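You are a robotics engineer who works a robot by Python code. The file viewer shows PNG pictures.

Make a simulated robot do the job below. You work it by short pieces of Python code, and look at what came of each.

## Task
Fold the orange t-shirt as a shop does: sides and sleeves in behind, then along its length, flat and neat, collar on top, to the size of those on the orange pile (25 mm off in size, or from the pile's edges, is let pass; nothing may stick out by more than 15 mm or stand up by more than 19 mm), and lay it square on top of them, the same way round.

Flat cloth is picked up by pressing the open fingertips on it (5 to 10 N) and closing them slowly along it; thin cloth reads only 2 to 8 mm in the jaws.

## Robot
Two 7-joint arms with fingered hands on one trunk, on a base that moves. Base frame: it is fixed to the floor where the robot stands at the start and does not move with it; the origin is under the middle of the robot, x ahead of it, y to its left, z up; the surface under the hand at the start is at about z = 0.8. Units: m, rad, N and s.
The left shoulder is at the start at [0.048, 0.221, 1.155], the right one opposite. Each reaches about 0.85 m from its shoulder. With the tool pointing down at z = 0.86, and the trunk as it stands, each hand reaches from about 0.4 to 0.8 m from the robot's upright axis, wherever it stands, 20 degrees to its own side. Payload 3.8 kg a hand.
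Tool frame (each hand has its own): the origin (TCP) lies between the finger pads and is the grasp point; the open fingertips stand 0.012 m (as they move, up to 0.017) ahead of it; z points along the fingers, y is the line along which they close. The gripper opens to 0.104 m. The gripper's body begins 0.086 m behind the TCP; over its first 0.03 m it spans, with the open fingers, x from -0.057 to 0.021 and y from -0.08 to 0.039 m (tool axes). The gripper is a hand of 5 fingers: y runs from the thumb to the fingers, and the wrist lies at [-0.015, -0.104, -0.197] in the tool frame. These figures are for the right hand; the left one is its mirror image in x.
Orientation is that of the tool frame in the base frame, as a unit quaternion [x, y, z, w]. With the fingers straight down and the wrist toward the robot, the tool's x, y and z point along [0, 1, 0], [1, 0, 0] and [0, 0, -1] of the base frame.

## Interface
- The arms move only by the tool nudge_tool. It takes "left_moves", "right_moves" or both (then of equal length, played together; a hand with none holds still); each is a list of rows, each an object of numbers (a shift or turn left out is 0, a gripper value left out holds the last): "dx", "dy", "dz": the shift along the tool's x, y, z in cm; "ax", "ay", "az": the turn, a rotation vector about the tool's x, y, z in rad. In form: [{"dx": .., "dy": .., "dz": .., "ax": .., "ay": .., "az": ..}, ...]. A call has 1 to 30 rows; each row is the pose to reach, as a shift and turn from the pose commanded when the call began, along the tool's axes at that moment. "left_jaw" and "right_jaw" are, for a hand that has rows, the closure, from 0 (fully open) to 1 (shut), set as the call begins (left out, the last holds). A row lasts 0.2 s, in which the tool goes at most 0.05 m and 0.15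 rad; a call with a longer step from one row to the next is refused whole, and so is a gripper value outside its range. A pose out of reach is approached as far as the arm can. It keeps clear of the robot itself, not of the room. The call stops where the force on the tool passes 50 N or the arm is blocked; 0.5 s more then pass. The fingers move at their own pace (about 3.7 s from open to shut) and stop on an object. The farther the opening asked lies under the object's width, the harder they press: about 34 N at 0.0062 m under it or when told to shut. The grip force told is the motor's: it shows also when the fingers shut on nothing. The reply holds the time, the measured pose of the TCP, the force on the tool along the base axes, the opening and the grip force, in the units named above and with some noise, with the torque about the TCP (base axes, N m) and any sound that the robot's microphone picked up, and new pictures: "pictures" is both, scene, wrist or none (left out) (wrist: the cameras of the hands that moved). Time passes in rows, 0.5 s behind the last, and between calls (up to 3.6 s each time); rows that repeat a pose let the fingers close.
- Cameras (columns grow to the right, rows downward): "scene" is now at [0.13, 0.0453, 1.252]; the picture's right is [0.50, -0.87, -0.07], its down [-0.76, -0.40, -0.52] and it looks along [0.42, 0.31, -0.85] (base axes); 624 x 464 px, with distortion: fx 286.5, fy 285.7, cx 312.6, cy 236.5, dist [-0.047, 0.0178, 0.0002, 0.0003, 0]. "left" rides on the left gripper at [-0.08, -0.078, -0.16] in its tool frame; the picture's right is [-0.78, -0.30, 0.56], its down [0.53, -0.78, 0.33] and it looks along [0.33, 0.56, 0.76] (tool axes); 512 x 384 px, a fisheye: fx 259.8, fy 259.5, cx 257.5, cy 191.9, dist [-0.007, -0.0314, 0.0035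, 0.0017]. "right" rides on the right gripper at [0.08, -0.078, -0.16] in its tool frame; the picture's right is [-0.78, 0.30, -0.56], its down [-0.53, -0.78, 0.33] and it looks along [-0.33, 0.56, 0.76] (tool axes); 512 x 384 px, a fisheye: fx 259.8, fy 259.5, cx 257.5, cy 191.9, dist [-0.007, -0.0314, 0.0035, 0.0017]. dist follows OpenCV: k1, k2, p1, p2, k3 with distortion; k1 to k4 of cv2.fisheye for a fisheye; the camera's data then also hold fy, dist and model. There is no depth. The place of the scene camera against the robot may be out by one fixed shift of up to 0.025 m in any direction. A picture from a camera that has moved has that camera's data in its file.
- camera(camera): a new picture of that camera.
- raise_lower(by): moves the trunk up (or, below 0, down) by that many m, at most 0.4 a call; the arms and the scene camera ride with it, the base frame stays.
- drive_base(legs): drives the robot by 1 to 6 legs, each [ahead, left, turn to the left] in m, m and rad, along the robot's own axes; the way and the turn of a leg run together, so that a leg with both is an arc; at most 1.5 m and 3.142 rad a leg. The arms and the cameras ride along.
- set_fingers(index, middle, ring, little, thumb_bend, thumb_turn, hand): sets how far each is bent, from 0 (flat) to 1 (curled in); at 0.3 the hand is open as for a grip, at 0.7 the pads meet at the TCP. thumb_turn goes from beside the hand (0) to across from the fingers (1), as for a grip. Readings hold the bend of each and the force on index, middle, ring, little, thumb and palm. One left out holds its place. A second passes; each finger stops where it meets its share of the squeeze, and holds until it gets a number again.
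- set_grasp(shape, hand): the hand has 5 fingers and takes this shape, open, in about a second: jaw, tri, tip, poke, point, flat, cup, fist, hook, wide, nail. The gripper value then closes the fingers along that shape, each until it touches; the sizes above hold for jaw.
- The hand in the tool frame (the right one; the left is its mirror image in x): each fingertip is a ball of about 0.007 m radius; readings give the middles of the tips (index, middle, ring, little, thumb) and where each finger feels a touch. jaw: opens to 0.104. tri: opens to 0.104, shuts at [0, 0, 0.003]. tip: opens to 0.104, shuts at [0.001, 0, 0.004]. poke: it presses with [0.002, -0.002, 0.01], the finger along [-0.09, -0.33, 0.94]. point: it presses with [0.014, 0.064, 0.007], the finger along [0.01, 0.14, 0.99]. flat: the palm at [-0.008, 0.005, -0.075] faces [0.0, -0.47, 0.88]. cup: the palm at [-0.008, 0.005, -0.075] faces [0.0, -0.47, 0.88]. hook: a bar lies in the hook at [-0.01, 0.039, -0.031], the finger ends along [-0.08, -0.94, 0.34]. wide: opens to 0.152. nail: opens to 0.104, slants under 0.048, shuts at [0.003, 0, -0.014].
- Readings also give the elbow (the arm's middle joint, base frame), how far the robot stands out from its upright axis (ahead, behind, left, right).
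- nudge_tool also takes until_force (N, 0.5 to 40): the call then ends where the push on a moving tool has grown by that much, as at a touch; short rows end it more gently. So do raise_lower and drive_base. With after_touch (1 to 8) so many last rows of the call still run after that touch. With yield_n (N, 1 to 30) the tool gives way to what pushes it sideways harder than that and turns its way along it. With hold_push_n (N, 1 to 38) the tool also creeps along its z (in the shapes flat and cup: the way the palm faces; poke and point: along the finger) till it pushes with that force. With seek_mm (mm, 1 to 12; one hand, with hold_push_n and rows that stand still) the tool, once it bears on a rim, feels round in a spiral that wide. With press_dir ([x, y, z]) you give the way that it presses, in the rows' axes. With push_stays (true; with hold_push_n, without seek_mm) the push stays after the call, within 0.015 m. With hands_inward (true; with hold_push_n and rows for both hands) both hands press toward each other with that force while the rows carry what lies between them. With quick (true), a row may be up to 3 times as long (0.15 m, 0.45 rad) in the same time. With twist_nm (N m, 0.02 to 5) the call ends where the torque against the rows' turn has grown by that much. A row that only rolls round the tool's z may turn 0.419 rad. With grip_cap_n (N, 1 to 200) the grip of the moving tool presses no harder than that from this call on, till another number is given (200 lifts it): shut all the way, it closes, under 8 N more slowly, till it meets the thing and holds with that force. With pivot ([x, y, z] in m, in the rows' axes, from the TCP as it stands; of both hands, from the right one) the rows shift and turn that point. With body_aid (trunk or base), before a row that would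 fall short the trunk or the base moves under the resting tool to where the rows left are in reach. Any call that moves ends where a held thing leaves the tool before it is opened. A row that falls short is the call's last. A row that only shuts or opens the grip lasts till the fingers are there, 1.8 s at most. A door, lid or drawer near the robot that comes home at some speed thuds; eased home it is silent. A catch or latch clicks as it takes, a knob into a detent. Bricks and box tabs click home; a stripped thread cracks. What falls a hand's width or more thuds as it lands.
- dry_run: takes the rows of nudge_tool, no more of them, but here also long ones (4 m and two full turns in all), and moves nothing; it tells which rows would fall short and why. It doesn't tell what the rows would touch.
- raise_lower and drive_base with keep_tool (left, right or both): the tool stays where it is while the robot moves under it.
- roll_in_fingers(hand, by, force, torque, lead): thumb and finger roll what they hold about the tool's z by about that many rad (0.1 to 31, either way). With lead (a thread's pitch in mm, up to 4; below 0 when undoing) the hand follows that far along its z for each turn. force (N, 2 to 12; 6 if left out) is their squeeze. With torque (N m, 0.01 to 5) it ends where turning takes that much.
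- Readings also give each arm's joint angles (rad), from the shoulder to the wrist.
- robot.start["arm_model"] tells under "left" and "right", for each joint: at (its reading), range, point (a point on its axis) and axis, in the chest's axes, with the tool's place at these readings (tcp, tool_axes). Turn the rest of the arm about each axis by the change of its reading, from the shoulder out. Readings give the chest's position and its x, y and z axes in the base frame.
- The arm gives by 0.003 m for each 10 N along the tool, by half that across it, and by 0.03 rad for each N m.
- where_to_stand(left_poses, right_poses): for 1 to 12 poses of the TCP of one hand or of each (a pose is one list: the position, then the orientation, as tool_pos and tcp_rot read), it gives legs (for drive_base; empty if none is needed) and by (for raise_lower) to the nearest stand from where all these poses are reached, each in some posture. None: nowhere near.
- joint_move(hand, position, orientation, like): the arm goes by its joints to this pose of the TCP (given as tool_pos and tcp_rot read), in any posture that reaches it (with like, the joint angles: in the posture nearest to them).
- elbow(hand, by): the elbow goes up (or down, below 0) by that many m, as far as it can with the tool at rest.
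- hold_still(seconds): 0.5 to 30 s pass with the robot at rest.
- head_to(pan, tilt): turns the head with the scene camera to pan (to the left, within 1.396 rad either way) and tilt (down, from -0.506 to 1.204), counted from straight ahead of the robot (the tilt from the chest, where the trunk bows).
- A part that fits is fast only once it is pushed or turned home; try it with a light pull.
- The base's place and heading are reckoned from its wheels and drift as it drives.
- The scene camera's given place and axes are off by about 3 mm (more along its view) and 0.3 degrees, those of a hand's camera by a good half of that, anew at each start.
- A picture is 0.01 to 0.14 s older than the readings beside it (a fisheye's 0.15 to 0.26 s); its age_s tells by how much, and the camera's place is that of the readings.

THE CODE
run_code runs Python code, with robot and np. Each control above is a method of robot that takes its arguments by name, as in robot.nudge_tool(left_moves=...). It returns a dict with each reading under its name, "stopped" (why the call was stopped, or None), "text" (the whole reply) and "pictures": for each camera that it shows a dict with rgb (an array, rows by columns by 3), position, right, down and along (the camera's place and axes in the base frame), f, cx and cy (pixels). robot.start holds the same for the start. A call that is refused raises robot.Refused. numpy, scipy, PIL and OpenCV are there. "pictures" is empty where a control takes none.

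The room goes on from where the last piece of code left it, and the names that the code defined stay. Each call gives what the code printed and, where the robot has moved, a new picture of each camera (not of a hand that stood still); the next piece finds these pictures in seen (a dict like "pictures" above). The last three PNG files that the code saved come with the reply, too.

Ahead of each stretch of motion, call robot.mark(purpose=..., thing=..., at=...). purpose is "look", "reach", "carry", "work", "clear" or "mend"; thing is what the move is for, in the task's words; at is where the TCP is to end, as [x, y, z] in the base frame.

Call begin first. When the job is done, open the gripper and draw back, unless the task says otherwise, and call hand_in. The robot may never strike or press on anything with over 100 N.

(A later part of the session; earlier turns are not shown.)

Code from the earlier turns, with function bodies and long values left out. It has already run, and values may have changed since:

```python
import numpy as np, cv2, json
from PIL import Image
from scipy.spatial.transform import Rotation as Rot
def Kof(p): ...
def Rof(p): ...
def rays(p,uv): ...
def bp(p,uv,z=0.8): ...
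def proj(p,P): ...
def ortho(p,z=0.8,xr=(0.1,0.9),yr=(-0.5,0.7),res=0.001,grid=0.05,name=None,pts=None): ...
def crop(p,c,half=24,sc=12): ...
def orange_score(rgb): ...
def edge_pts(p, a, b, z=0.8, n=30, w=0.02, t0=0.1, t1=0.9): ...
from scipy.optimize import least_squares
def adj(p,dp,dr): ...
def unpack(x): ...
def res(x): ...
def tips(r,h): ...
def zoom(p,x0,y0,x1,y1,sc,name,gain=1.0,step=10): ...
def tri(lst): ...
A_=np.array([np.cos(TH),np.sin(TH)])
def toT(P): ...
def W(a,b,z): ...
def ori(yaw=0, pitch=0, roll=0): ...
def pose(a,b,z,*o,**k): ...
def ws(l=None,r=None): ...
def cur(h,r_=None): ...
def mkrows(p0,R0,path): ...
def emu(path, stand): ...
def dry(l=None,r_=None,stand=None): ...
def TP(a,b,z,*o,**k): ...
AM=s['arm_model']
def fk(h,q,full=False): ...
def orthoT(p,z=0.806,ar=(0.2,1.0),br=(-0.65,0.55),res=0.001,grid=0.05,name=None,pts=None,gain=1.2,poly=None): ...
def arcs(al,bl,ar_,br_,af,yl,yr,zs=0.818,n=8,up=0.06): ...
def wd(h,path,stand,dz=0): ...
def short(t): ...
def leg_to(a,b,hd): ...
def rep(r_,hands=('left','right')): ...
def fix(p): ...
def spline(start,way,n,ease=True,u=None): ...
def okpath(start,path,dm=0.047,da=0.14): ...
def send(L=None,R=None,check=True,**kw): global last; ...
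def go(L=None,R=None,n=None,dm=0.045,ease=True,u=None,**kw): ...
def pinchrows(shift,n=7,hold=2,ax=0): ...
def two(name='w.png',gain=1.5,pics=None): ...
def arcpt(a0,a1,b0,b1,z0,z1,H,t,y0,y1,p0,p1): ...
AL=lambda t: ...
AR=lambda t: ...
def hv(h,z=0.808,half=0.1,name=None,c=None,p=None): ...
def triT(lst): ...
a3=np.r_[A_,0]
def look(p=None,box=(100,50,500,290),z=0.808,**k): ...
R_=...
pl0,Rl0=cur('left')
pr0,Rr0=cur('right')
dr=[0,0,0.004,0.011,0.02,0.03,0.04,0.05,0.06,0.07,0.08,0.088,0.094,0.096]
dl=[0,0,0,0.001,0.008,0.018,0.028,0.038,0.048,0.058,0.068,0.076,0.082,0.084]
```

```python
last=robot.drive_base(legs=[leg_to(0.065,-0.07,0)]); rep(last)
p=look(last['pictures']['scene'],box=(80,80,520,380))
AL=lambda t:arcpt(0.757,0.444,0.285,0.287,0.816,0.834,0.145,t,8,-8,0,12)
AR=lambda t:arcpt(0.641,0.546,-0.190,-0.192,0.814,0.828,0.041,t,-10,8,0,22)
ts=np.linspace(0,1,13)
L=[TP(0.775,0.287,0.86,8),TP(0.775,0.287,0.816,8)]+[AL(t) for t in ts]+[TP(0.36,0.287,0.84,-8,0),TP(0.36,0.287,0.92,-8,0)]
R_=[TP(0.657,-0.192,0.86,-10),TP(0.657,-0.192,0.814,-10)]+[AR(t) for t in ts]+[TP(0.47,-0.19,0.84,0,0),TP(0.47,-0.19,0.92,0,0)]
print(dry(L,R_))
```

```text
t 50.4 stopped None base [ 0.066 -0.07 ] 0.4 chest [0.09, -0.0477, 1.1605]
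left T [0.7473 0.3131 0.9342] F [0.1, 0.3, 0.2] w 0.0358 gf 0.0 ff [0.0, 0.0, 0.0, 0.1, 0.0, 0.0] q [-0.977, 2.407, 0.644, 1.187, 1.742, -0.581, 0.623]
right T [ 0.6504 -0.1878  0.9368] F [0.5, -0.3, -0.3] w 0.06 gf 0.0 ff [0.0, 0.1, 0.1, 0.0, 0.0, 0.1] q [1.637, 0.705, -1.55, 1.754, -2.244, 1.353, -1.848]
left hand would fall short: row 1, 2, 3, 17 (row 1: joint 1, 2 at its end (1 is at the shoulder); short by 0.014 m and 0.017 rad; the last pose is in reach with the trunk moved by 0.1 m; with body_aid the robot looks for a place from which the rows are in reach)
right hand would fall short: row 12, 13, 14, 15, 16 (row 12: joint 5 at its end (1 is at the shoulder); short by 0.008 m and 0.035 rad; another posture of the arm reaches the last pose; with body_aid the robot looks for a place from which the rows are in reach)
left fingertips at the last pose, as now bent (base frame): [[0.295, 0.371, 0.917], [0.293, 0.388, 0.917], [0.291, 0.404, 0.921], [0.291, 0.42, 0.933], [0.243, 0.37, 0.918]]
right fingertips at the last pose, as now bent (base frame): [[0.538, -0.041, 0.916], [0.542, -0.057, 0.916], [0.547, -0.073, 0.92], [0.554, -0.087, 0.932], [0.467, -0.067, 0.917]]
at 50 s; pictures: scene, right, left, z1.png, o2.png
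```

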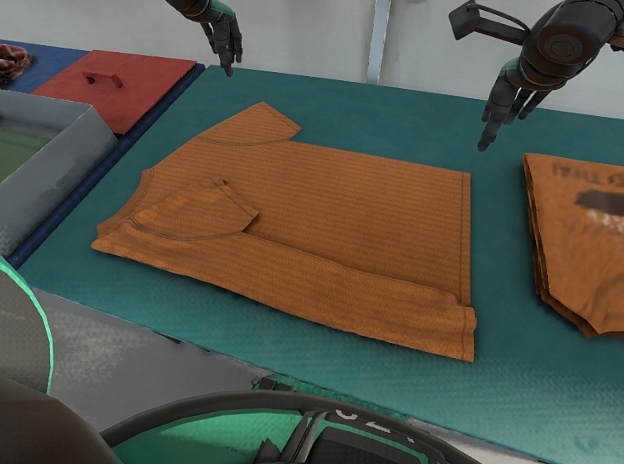

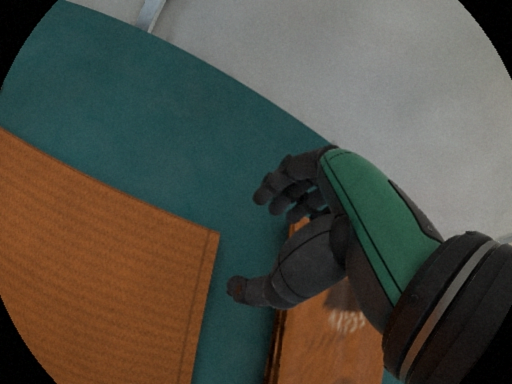

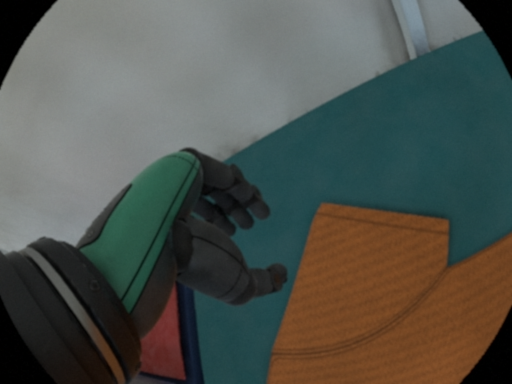

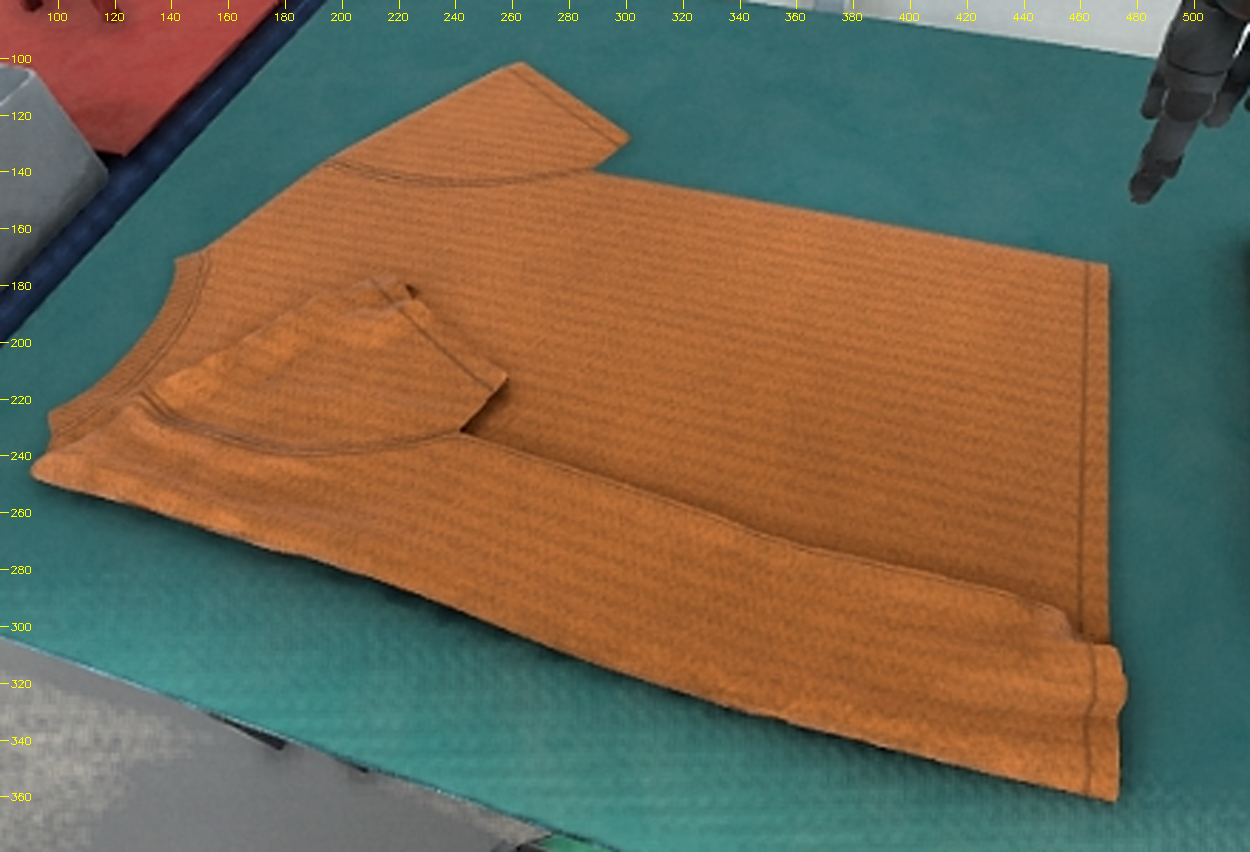

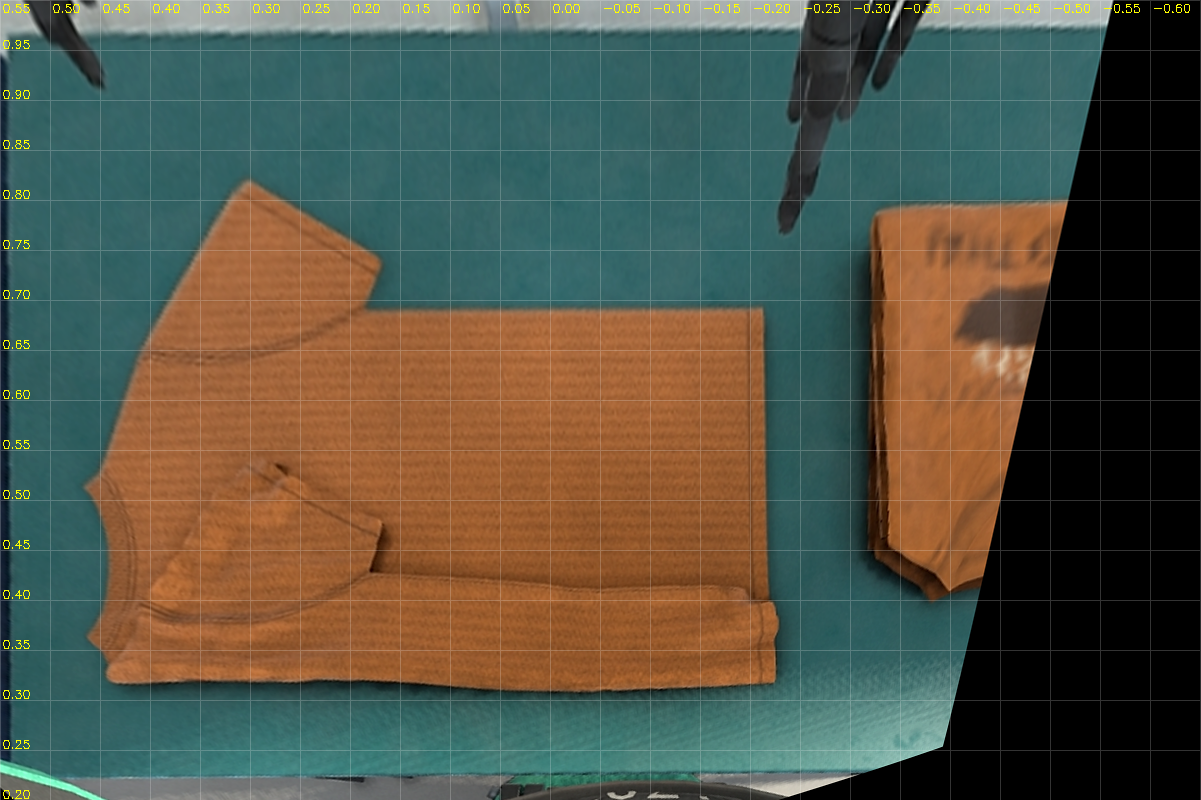

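```python
def chest(r_=None):
    r_=r_ or last; return np.array(r_['chest position']),np.array(r_['chest axes']).T
def fkw(h,q,ch=None):
    pc,Rc=ch or chest(); p_,R_=fk(h,q); return Rc@p_+pc,Rc@R_
def ik(h,T,q0,ch=None,w=0.02):
    lim=np.array(AM[h]['range']); q0=np.clip(q0,lim[:,0]+1e-3,lim[:,1]-1e-3)
    def f(q):
        p_,R_=fkw(h,q,ch); return np.r_[(p_-T[0])*10,Rot.from_matrix(R_.T@T[1]).as_rotvec()*2,w*(q-q0)]
    o_=least_squares(f,q0,bounds=(lim[:,0],lim[:,1])); return o_.x,np.linalg.norm(o_.fun[:6])
Th=TP(0.772,0.287,0.885,8,3)
q,e=ik('left',Th,np.array([1.0,0.65,-0.45,0.9,0.7,-1.1,0.1])); print(q,e)
qa=np.array(last['left_joint angles'])
for t in np.linspace(0,1,11):
    p_,R_=fkw('left',qa+(q-qa)*t); print(np.r_[toT(p_),p_[2]].round(3),R_[:,2].round(2))
for pe in (12,6):
    AR=lambda t:arcpt(0.641,0.546,-0.190,-0.192,0.814,0.828,0.041,t,-10,8,0,pe)
    R_=[TP(0.657,-0.192,0.86,-10),TP(0.657,-0.192,0.814,-10)]+[AR(t) for t in ts]+[TP(0.47,-0.19,0.84,0,0),TP(0.47,-0.19,0.92,0,0)]
    print(pe,short(dry(None,R_)))
```

```text
[ 1.0622  0.5528 -0.4985  1.0483  0.5825 -1.1189  0.2451] 0.0001027009015708769
[0.747 0.313 0.935] [ 0.03  0.02 -1.  ]
[0.717 0.459 1.003] [ 0.06  0.16 -0.99]
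[0.655 0.575 1.036] [ 0.05  0.23 -0.97]
[0.585 0.656 1.028] [ 0.02  0.23 -0.97]
[0.53  0.697 0.984] [ 0.    0.18 -0.98]
[0.505 0.697 0.92 ] [-0.   0.1 -1. ]
[0.518 0.661 0.856] [-0.    0.01 -1.  ]
[0.563 0.594 0.81 ] [-0.   -0.06 -1.  ]
[0.631 0.504 0.796] [-0.   -0.09 -1.  ]
[0.706 0.399 0.821] [ 0.01 -0.07 -1.  ]
[0.772 0.287 0.885] [ 0.05  0.02 -1.  ]
12 every row is in reach
6 every row is in reach
at 50 s; pictures: scene
```

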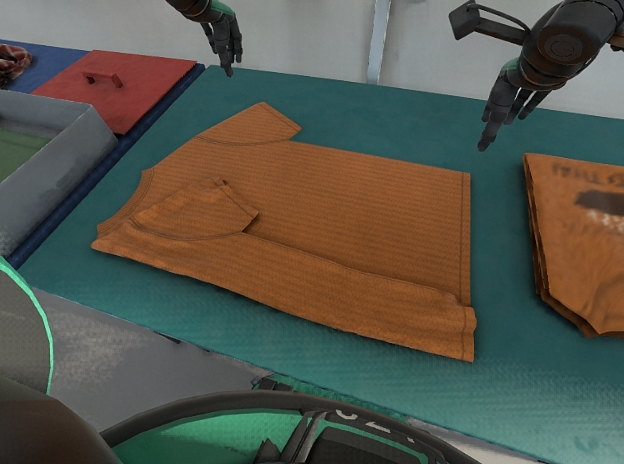

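```python
for st in (None,(0.09,-0.07,0.4),(0.10,-0.09,0.4)):
  for y0 in (8,-5,-15):
    AL=lambda t:arcpt(0.757,0.444,0.285,0.287,0.816,0.834,0.145,t,y0,-8,0,12)
    L=[TP(0.775,0.287,0.86,y0),TP(0.775,0.287,0.816,y0)]+[AL(t) for t in ts]+[TP(0.38,0.287,0.84,-8,0),TP(0.40,0.31,0.90,-15,0)]
    print(st,y0,short(dry(L,None,st)))
print(last['left_elbow'],last['right_elbow'])
```

```text
None 8 left hand would fall short: row 1, 2, 3 (row 1: joint 1, 2 at its end (1 is at the shoulder); short by 0.014 m and 0.017 rad; another posture of the a
None -5 left hand would fall short: row 1, 2, 3 (row 1: joint 1, 2 at its end (1 is at the shoulder); short by 0.016 m and 0.052 rad; another posture of the a
None -15 left hand would fall short: row 1, 2, 3 (row 1: joint 1, 2 at its end (1 is at the shoulder); short by 0.02 m and 0.105 rad; another posture of the ar
(0.09, -0.07, 0.4) 8 left hand would fall short: row 2 (row 2: joint 1, 2 at its end (1 is at the shoulder); short by 0.02 m and 0.0 rad; another posture of the arm reache
(0.09, -0.07, 0.4) -5 left hand would fall short: row 2 (row 2: joint 1, 2 at its end (1 is at the shoulder); short by 0.023 m and 0.0 rad; another posture of the arm reach
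(0.09, -0.07, 0.4) -15 left hand would fall short: row 2, 3 (row 2: joint 1, 2, 5 at its end (1 is at the shoulder); short by 0.034 m and 0.0 rad; another posture of the arm
(0.1, -0.09, 0.4) 8 every row is in reach
(0.1, -0.09, 0.4) -5 left hand would fall short: row 2 (row 2: joint 1, 2 at its end (1 is at the shoulder); short by 0.009 m and 0.0 rad; another posture of the arm reach
(0.1, -0.09, 0.4) -15 left hand would fall short: row 2, 3 (row 2: joint 1, 5 at its end (1 is at the shoulder); short by 0.03 m and 0.0 rad; another posture of the arm rea
[0.2239, 0.411, 1.236] [0.4669, -0.343, 1.1401]
at 50 s; pictures: scene
```

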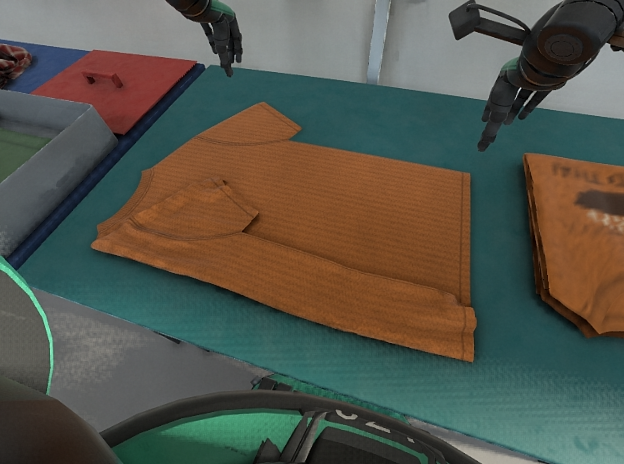

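```python
last=robot.raise_lower(by=-0.06); rep(last); print(last['chest axes'],last['trunk travel left (down, up)'],last['stands out'])
AL=lambda t:arcpt(0.757,0.444,0.285,0.287,0.816,0.834,0.145,t,8,-8,0,8)
AR=lambda t:arcpt(0.641,0.546,-0.190,-0.192,0.814,0.828,0.041,t,-10,8,0,10)
L=[TP(0.775,0.287,0.85,8),TP(0.775,0.287,0.816,8)]+[AL(t) for t in ts]+[TP(0.39,0.287,0.84,-8,-10),TP(0.39,0.30,0.90,-10,-15)]
R_=[TP(0.657,-0.192,0.85,-10),TP(0.657,-0.192,0.814,-10)]+[AR(t) for t in ts]+[TP(0.48,-0.19,0.84,0,-5),TP(0.48,-0.19,0.92,0,-5)]
print(short(dry(L,R_)))
```

```text
t 51.7 stopped None base [ 0.066 -0.07 ] 0.4 chest [0.1112, -0.0415, 1.0967]
left T [0.7467 0.3137 0.8757] F [0.2, 0.3, -0.4] w 0.0358 gf 0.0 ff [0.0, 0.1, 0.0, 0.1, 0.0, 0.0] q [-0.829, 2.318, 0.653, 1.326, 1.607, -0.616, 0.712]
right T [ 0.6501 -0.188   0.8788] F [0.3, 0.4, -0.3] w 0.06 gf 0.1 ff [0.0, 0.0, 0.0, 0.0, 0.0, 0.0] q [1.635, 0.745, -1.44, 1.855, -2.288, 1.44, -1.848]
[[0.9401, 0.2693, -0.2089], [-0.2754, 0.9613, 0.0], [0.2008, 0.0575, 0.9779]] [-0.173, 0.283] [0.74, 0.36, 0.5, 0.46]
every row is in reach
at 52 s; pictures: scene, right, left
```

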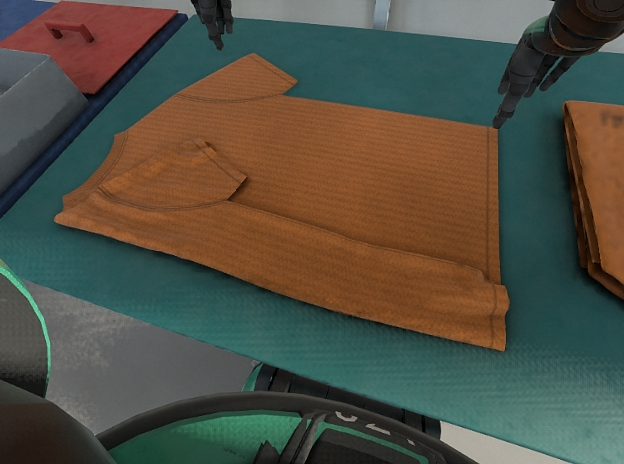

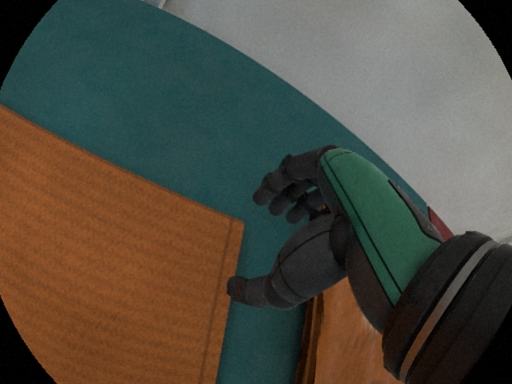

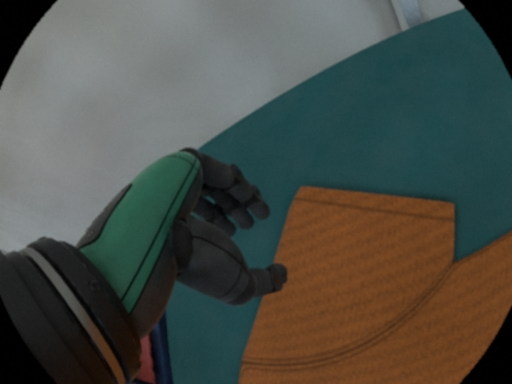

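```python
print('tip',toT(bp(seen['left'],[(301,186),(454,202)],0.805)),'hem',toT(bp(seen['right'],[(245,223)],0.805)))
go([TP(0.775,0.289,0.835,8)],[TP(0.657,-0.192,0.835,-10)],n=5,left_jaw=0.665,right_jaw=0.665,pictures='wrist')
Image.fromarray(np.hstack([hv('left',z=0.805,p=last['pictures']['left']),hv('right',z=0.805,p=last['pictures']['right'])])).save('h.png')
```

```text
tip [[0.8198 0.3   ]
 [0.7391 0.1628]] hem [[ 0.6951 -0.2169]]
t 53.2 stopped None base [ 0.066 -0.07 ] 0.4 chest [0.1116, -0.0414, 1.0968]
left T [0.775  0.288  0.8336] F [0.1, -0.1, -0.2] w 0.0344 gf 0.2 ff [0.1, 0.0, 0.0, 0.0, 0.0, 0.0] q [-1.026, 2.447, 0.74, 1.121, 1.74, -0.59, 0.583]
right T [ 0.6573 -0.1919  0.8337] F [0.4, -0.5, -0.1] w 0.0323 gf 0.1 ff [0.1, 0.0, 0.0, 0.1, 0.0, 0.1] q [1.573, 0.731, -1.484, 1.803, -2.351, 1.368, -1.831]
["left joints allow a turn about the tool's z of: [0.349, -0.698]", "right joints allow a turn about the tool's z of: [2.269, -0.873]"]
at 53 s; pictures: scene, right, left, h.png
```

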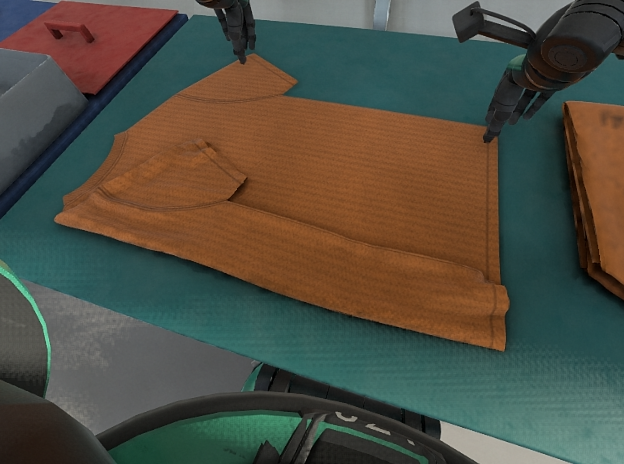

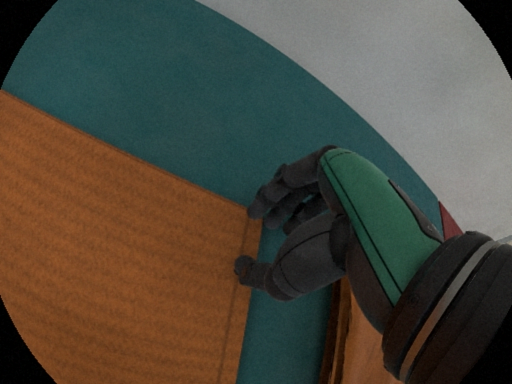

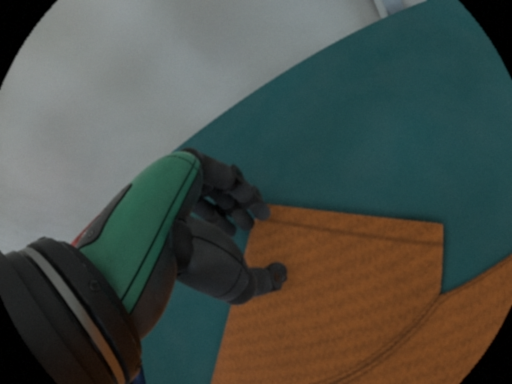

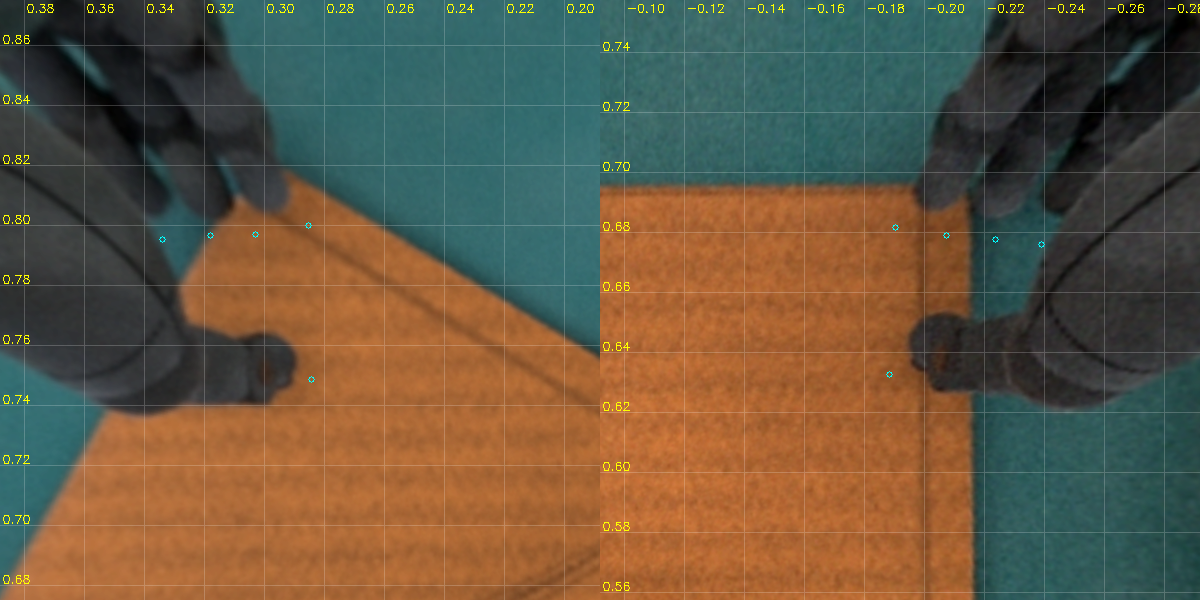

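```python
zs=[0.827,0.822,0.819,0.816,0.813,0.810,0.807]
send([TP(0.780,0.289,z_,8) for z_ in zs],[TP(0.663,-0.192,z_,-10) for z_ in zs],until_force=2.5)
robot.mark(purpose="work",thing="far sleeve and hem corner of the orange t-shirt",at=list(W(0.765,0.287,0.815)))
last=robot.nudge_tool(left_moves=[{}]*4,right_moves=[{}]*4,hold_push_n=6); rep(last)
print(last['left_moment'],last['right_moment'])
```

```text
t 55.2 stopped stopped in row 7 (right hand): the force on the tool changed by as much as was asked; the commanded pose now lies on the row's line, as far along as the tool got base [ 0.066 -0.07 ] 0.4 chest [0.1117, -0.0414, 1.0967]
left T [0.7809 0.289  0.8127] F [0.2, -0.2, 0.0] w 0.0346 gf 0.1 ff [0.0, 0.0, 0.0, 0.0, 0.0, 0.1] q [-1.086, 2.466, 0.75, 1.072, 1.749, -0.546, 0.574]
right T [ 0.6633 -0.1921  0.8136] F [0.6, 0.1, 1.0] w 0.0359 gf 0.1 ff [0.0, 0.0, 0.1, 0.1, 0.0, 0.0] q [1.543, 0.716, -1.503, 1.768, -2.391, 1.333, -1.81]
["left joints allow a turn about the tool's z of: [0.175, -0.524]", "right joints allow a turn about the tool's z of: [2.094, -0.873]", "stopped in row 7 (right hand): the force on the tool changed by as much as was asked; the commanded pose now lies on the row's line, as far along as the tool got"]
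t 56.5 stopped None base [ 0.066 -0.07 ] 0.4 chest [0.1105, -0.0421, 1.097]
left T [0.7809 0.289  0.8108] F [-0.2, -0.1, 5.1] w 0.0366 gf 9.8 ff [0.0, 0.0, 0.0, 0.0, 0.0, 0.0] q [-1.096, 2.47, 0.75, 1.065, 1.747, -0.536, 0.578]
right T [ 0.6629 -0.192   0.813 ] F [0.5, -0.5, 6.2] w 0.0358 gf 0.0 ff [0.0, 0.1, 0.0, 0.0, 0.0, 0.0] q [1.539, 0.714, -1.503, 1.765, -2.395, 1.328, -1.81]
["left joints allow a turn about the tool's z of: [0.175, -0.524]", "right joints allow a turn about the tool's z of: [2.094, -0.873]"]
[0.02, -0.01, 0.02] [0.0, 0.08, 0.03]
at 57 s; pictures: scene, right, left
```

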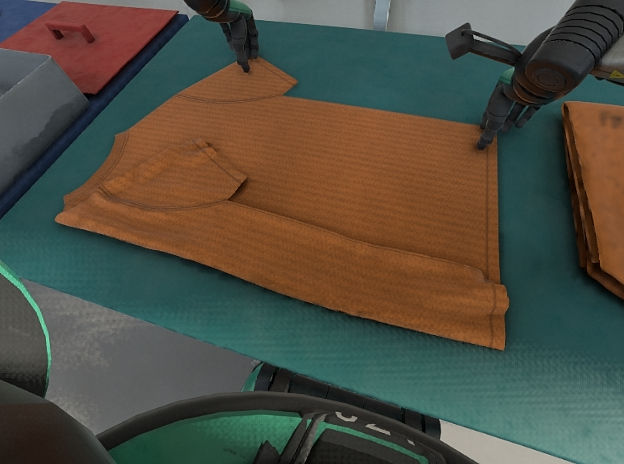

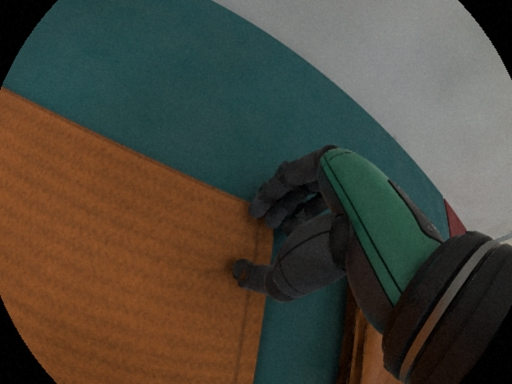

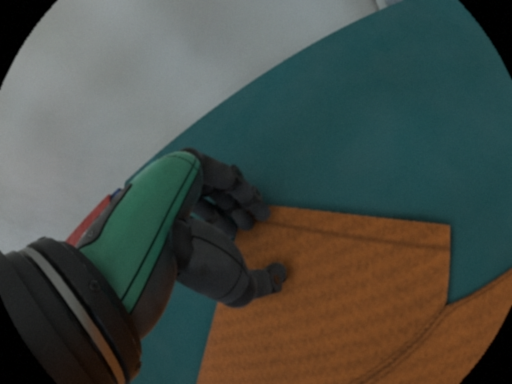

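```python
last=robot.nudge_tool(left_moves=pinchrows(-0.015,6,2),right_moves=pinchrows(-0.015,6,2,ax=0.004),left_jaw=0.985,right_jaw=0.985,hold_push_n=6,pictures='both'); rep(last)
print(last['left_moment'],last['right_moment'],last['left_fingertips'],last['right_fingertips'])
two(gain=1.8)
```

```text
t 57.8 stopped stopped in row 4 (left hand): the held thing left the tool; the commanded pose is now the measured one base [ 0.066 -0.07 ] 0.4 chest [0.1113, -0.0415, 1.0969]
left T [0.7767 0.2894 0.8103] F [0.6, 0.4, 5.6] w 0.0019 gf 0.0 ff [0.0, 0.1, 0.0, 0.0, 0.0, 0.1] q [-1.073, 2.456, 0.73, 1.105, 1.719, -0.524, 0.614]
right T [ 0.6571 -0.1897  0.8138] F [0.3, -0.2, 2.2] w 0.0067 gf 0.1 ff [0.1, 0.0, 0.0, 0.1, 0.0, 0.0] q [1.541, 0.721, -1.504, 1.789, -2.396, 1.342, -1.798]
["left joints allow a turn about the tool's z of: [0.175, -0.524]", "right joints allow a turn about the tool's z of: [2.269, -0.873]", 'stopped in row 4 (left hand): the held thing left the tool; the commanded pose is now the measured one']
[0.05, -0.04, 0.04] [0.0, 0.09, 0.03] [[-0.0057, 0.0099, 0.0035], [0.0112, 0.0072, 0.0038], [0.0267, 0.0062, 0.0004], [0.0432, 0.0069, -0.0117], [-0.0007, -0.0049, 0.0035]] [[0.0057, 0.0115, 0.0047], [-0.0112, 0.0087, 0.0038], [-0.0278, 0.0077, 0.001], [-0.0424, 0.0098, -0.0119], [-0.0007, -0.0145, 0.0031]]
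at 58 s; pictures: scene, right, left, w.png
```

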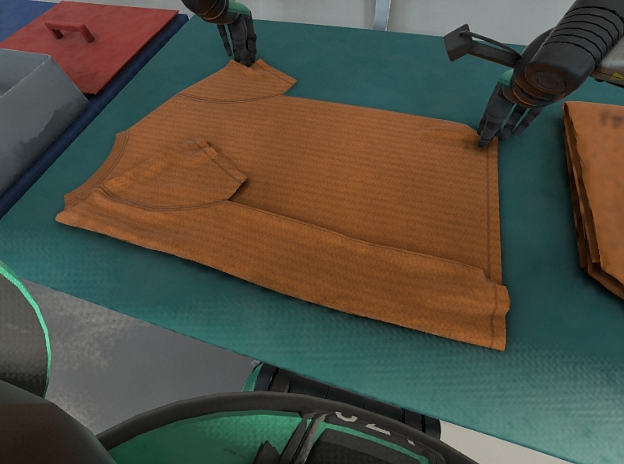

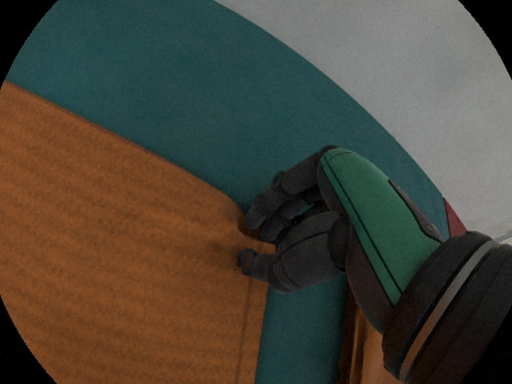

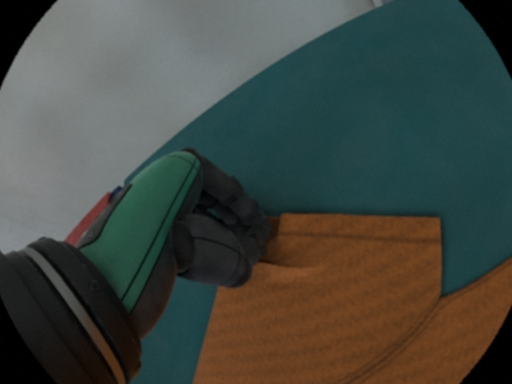

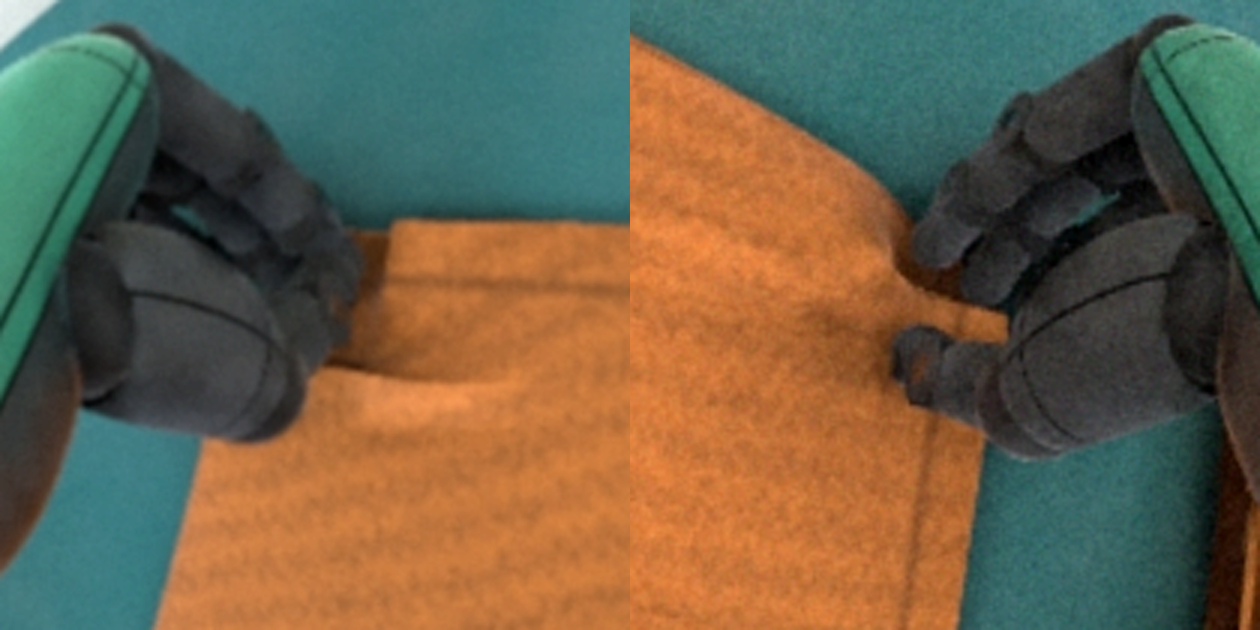

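```python
def handpics():
    out={}
    for h in ('left','right'):
        r_=robot.camera(camera=h); out[h]=r_['pictures'][h]
    return out,r_
hp,r_=handpics(); 
if 'left_tool_pos' in r_: last=r_; rep(last); print(last['left_fingertips'],last['right_fingertips'])
zoom(hp['left'],220,170,340,290,6,'z1.png',2.0,20)
zoom(hp['right'],190,170,310,290,6,'z2.png',2.0,20)
zoom(seen['scene'],200,20,320,100,9,'z3.png',1.6,20)
```

```text
at 59 s; pictures: z1.png, z2.png, z3.png
```

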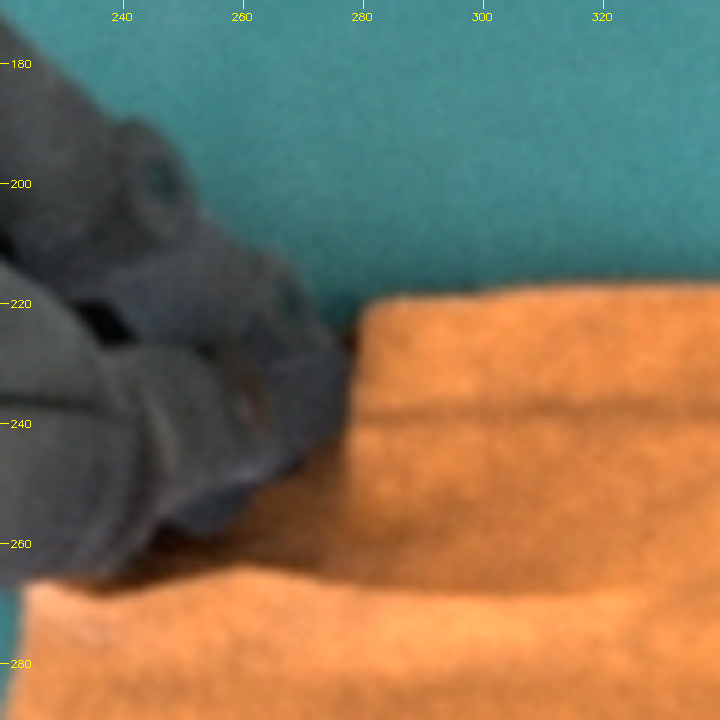

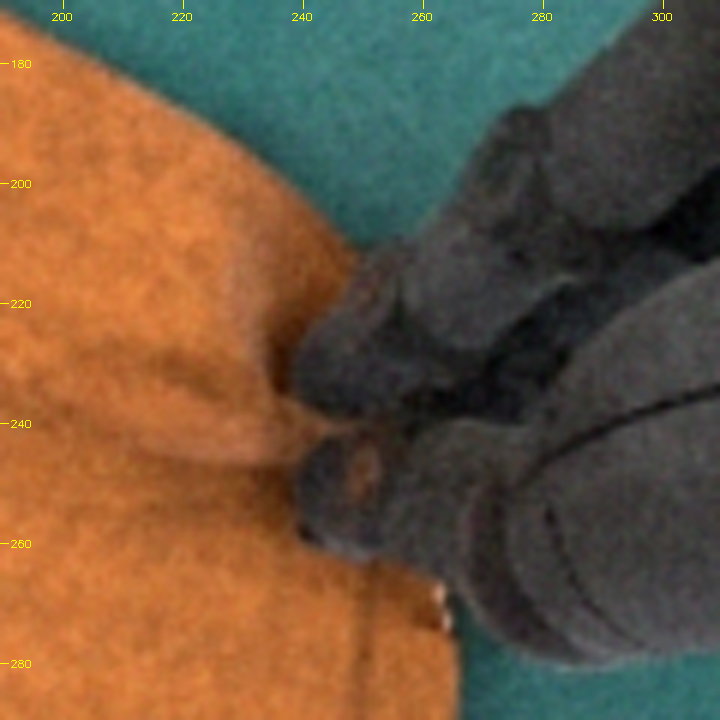

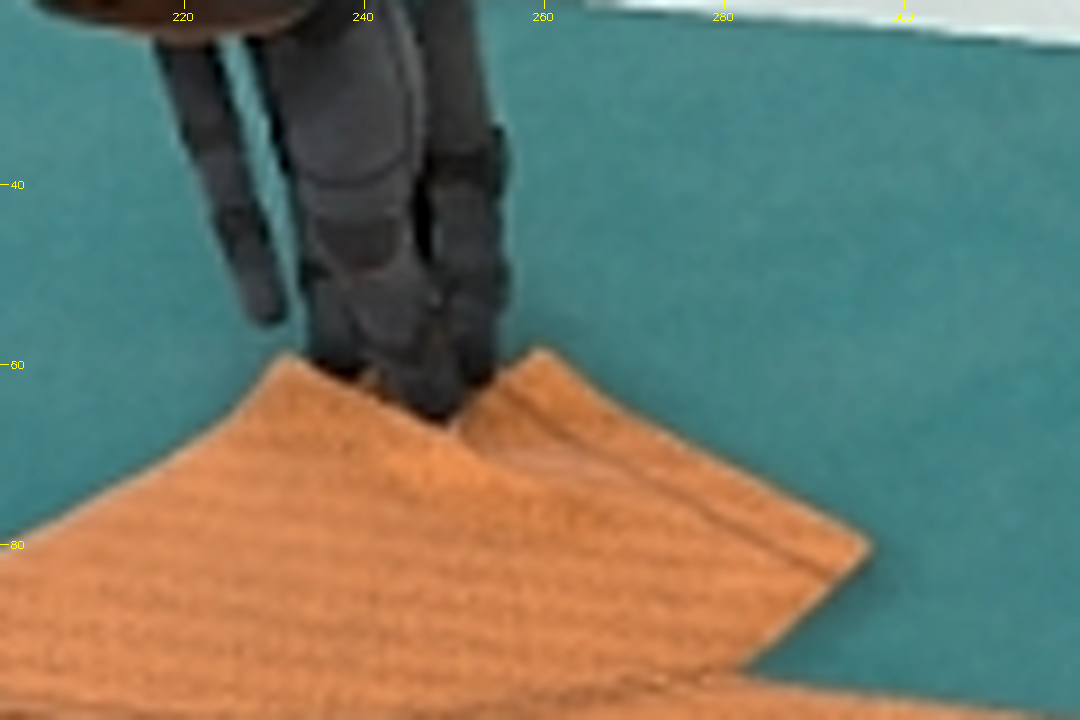

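```python
robot.mark(purpose="mend",thing="far sleeve of the orange t-shirt",at=list(W(0.772,0.289,0.811)))
send([TP(0.7767,0.2894,0.82,8),TP(0.776,0.289,0.832,8)],None,pictures='wrist')
send([TP(0.775,0.289,0.834,8,0.3),TP(0.774,0.289,0.834,8,0.6),TP(0.774,0.289,0.832,8,0.6)],None,left_jaw=0.61,pictures='wrist')
rep(last,['right']);print(last['right_fingertips'])
hv('left',z=0.805,p=last['pictures']['left'],name='h.png');
```

```text
t 60.0 stopped None base [ 0.066 -0.07 ] 0.4 chest [0.1116, -0.0414, 1.0969]
left T [0.7758 0.2883 0.8292] F [0.1, 0.2, -0.4] w 0.0 gf 33.5 ff [0.0, 0.0, 0.1, 0.0, 0.1, 0.0] q [-1.035, 2.452, 0.737, 1.115, 1.733, -0.581, 0.593]
["left joints allow a turn about the tool's z of: [0.349, -0.698]"]
t 61.1 stopped None base [ 0.066 -0.07 ] 0.4 chest [0.1116, -0.0414, 1.0969]
left T [0.7739 0.2892 0.832 ] F [0.1, 0.1, -0.1] w 0.0398 gf 0.1 ff [0.0, 0.0, 0.0, 0.0, 0.0, 0.0] q [-1.018, 2.442, 0.724, 1.14, 1.714, -0.572, 0.614]
["left joints allow a turn about the tool's z of: [0.349, -0.698]"]
t 61.1 stopped None base [ 0.066 -0.07 ] 0.4 chest [0.1116, -0.0414, 1.0969]
right T [ 0.6573 -0.1897  0.8144] F [0.0, 0.0, 3.4] w 0.0 gf 33.7 ff [0.0, 0.0, 0.0, 0.0, 0.0, 0.1] q [1.541, 0.721, -1.503, 1.789, -2.396, 1.344, -1.798]
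["left joints allow a turn about the tool's z of: [0.349, -0.698]"]
[[0.0069, 0.0032, 0.0039], [-0.0117, 0.003, 0.0044], [-0.0282, -0.0012, 0.001], [-0.042, 0.0011, -0.0116], [-0.0001, -0.0082, 0.0042]]
at 61 s; pictures: scene, right, left, h.png
```

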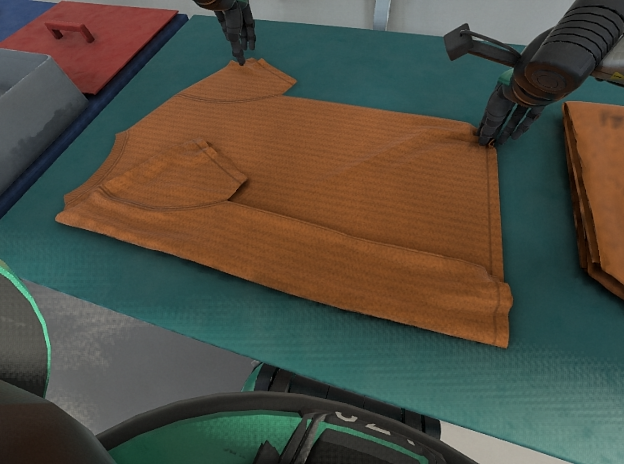

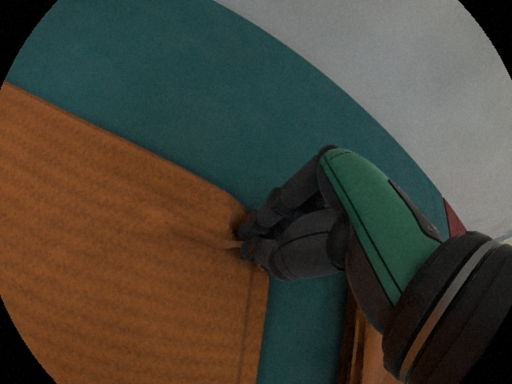

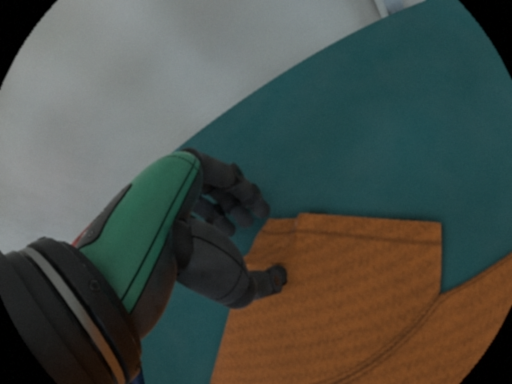

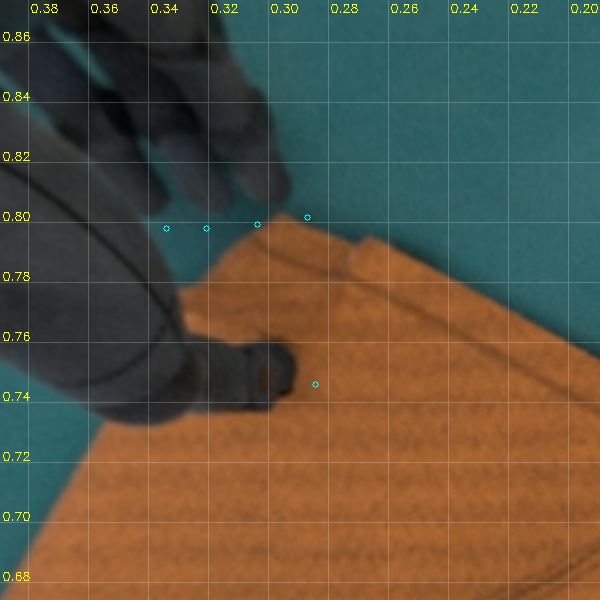

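```python
send([TP(0.763,0.289,z_,8,0.7) for z_ in (0.826,0.82,0.816,0.813,0.810,0.807)],None,until_force=4)
last=robot.nudge_tool(left_moves=[{}]*2,hold_push_n=7); rep(last,['left']); print(last['left_moment'])
```

```text
t 63.4 stopped stopped in row 6 (left hand): the force on the tool changed by as much as was asked; the commanded pose now lies on the row's line, as far along as the tool got base [ 0.066 -0.07 ] 0.4 chest [0.1115, -0.0416, 1.0969]
left T [0.7629 0.2883 0.8119] F [0.0, 0.8, 2.0] w 0.0394 gf 0.2 ff [0.0, 0.0, 0.0, 0.1, 0.1, 0.0] q [-1.014, 2.423, 0.681, 1.204, 1.641, -0.511, 0.709]
["left joints allow a turn about the tool's z of: [0.175, -0.698]", "stopped in row 6 (left hand): the force on the tool changed by as much as was asked; the commanded pose now lies on the row's line, as far along as the tool got"]
t 64.1 stopped None base [ 0.066 -0.07 ] 0.4 chest [0.1112, -0.0419, 1.097]
left T [0.7629 0.2884 0.8116] F [-0.1, 0.7, 5.1] w 0.0398 gf 0.0 ff [0.1, 0.1, 0.0, 0.1, 0.0, 0.0] q [-1.018, 2.423, 0.682, 1.201, 1.644, -0.51, 0.705]
["left joints allow a turn about the tool's z of: [0.175, -0.698]"]
[-0.05, 0.13, -0.01]
at 64 s; pictures: scene, left
```

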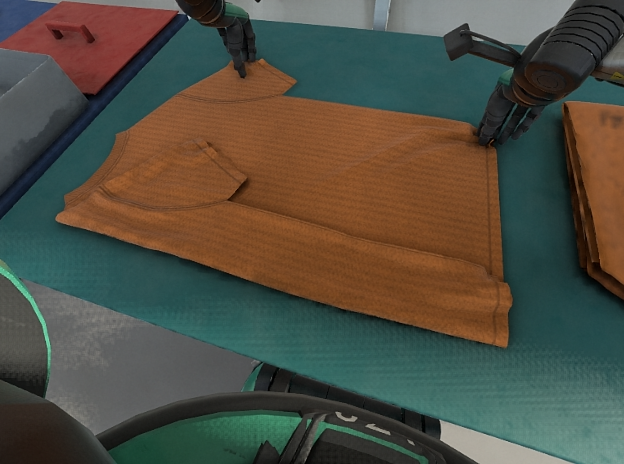

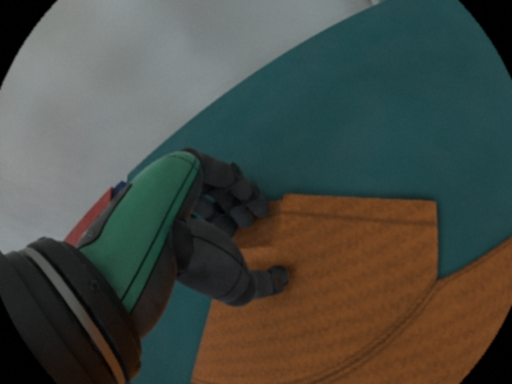

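```python
robot.mark(purpose="work",thing="far sleeve of the orange t-shirt",at=list(W(0.745,0.286,0.812)))
last=robot.nudge_tool(left_moves=pinchrows(-0.017,7,3,ax=0.006),left_jaw=1,hold_push_n=7,grip_cap_n=8,pictures='wrist'); rep(last)
print(last['left_moment'],last['left_fingertips'])
hp,_=handpics(); two(gain=1.8,pics=hp)
```

```text
t 66.6 stopped None base [ 0.066 -0.07 ] 0.4 chest [0.111, -0.0421, 1.097]
left T [0.7471 0.2858 0.812 ] F [1.5, 0.7, 7.6] w 0.0 gf 7.7 ff [0.0, 0.0, 0.0, 0.1, 0.0, 0.0] q [-0.958, 2.389, 0.632, 1.306, 1.555, -0.496, 0.81]
right T [ 0.6566 -0.1901  0.815 ] F [0.1, -0.2, 1.3] w 0.0 gf 34.6 ff [0.0, 0.1, 0.0, 0.1, 0.0, 0.0] q [1.541, 0.721, -1.503, 1.791, -2.396, 1.346, -1.796]
["left joints allow a turn about the tool's z of: [0.0, -0.873]"]
[-0.02, 0.08, 0.01] [[-0.0069, 0.0039, 0.0046], [0.0108, 0.0027, 0.0046], [0.0277, 0.0, -0.0001], [0.0418, 0.002, -0.0115], [0.0002, -0.0106, 0.0039]]
at 67 s; pictures: scene, left, w.png
```

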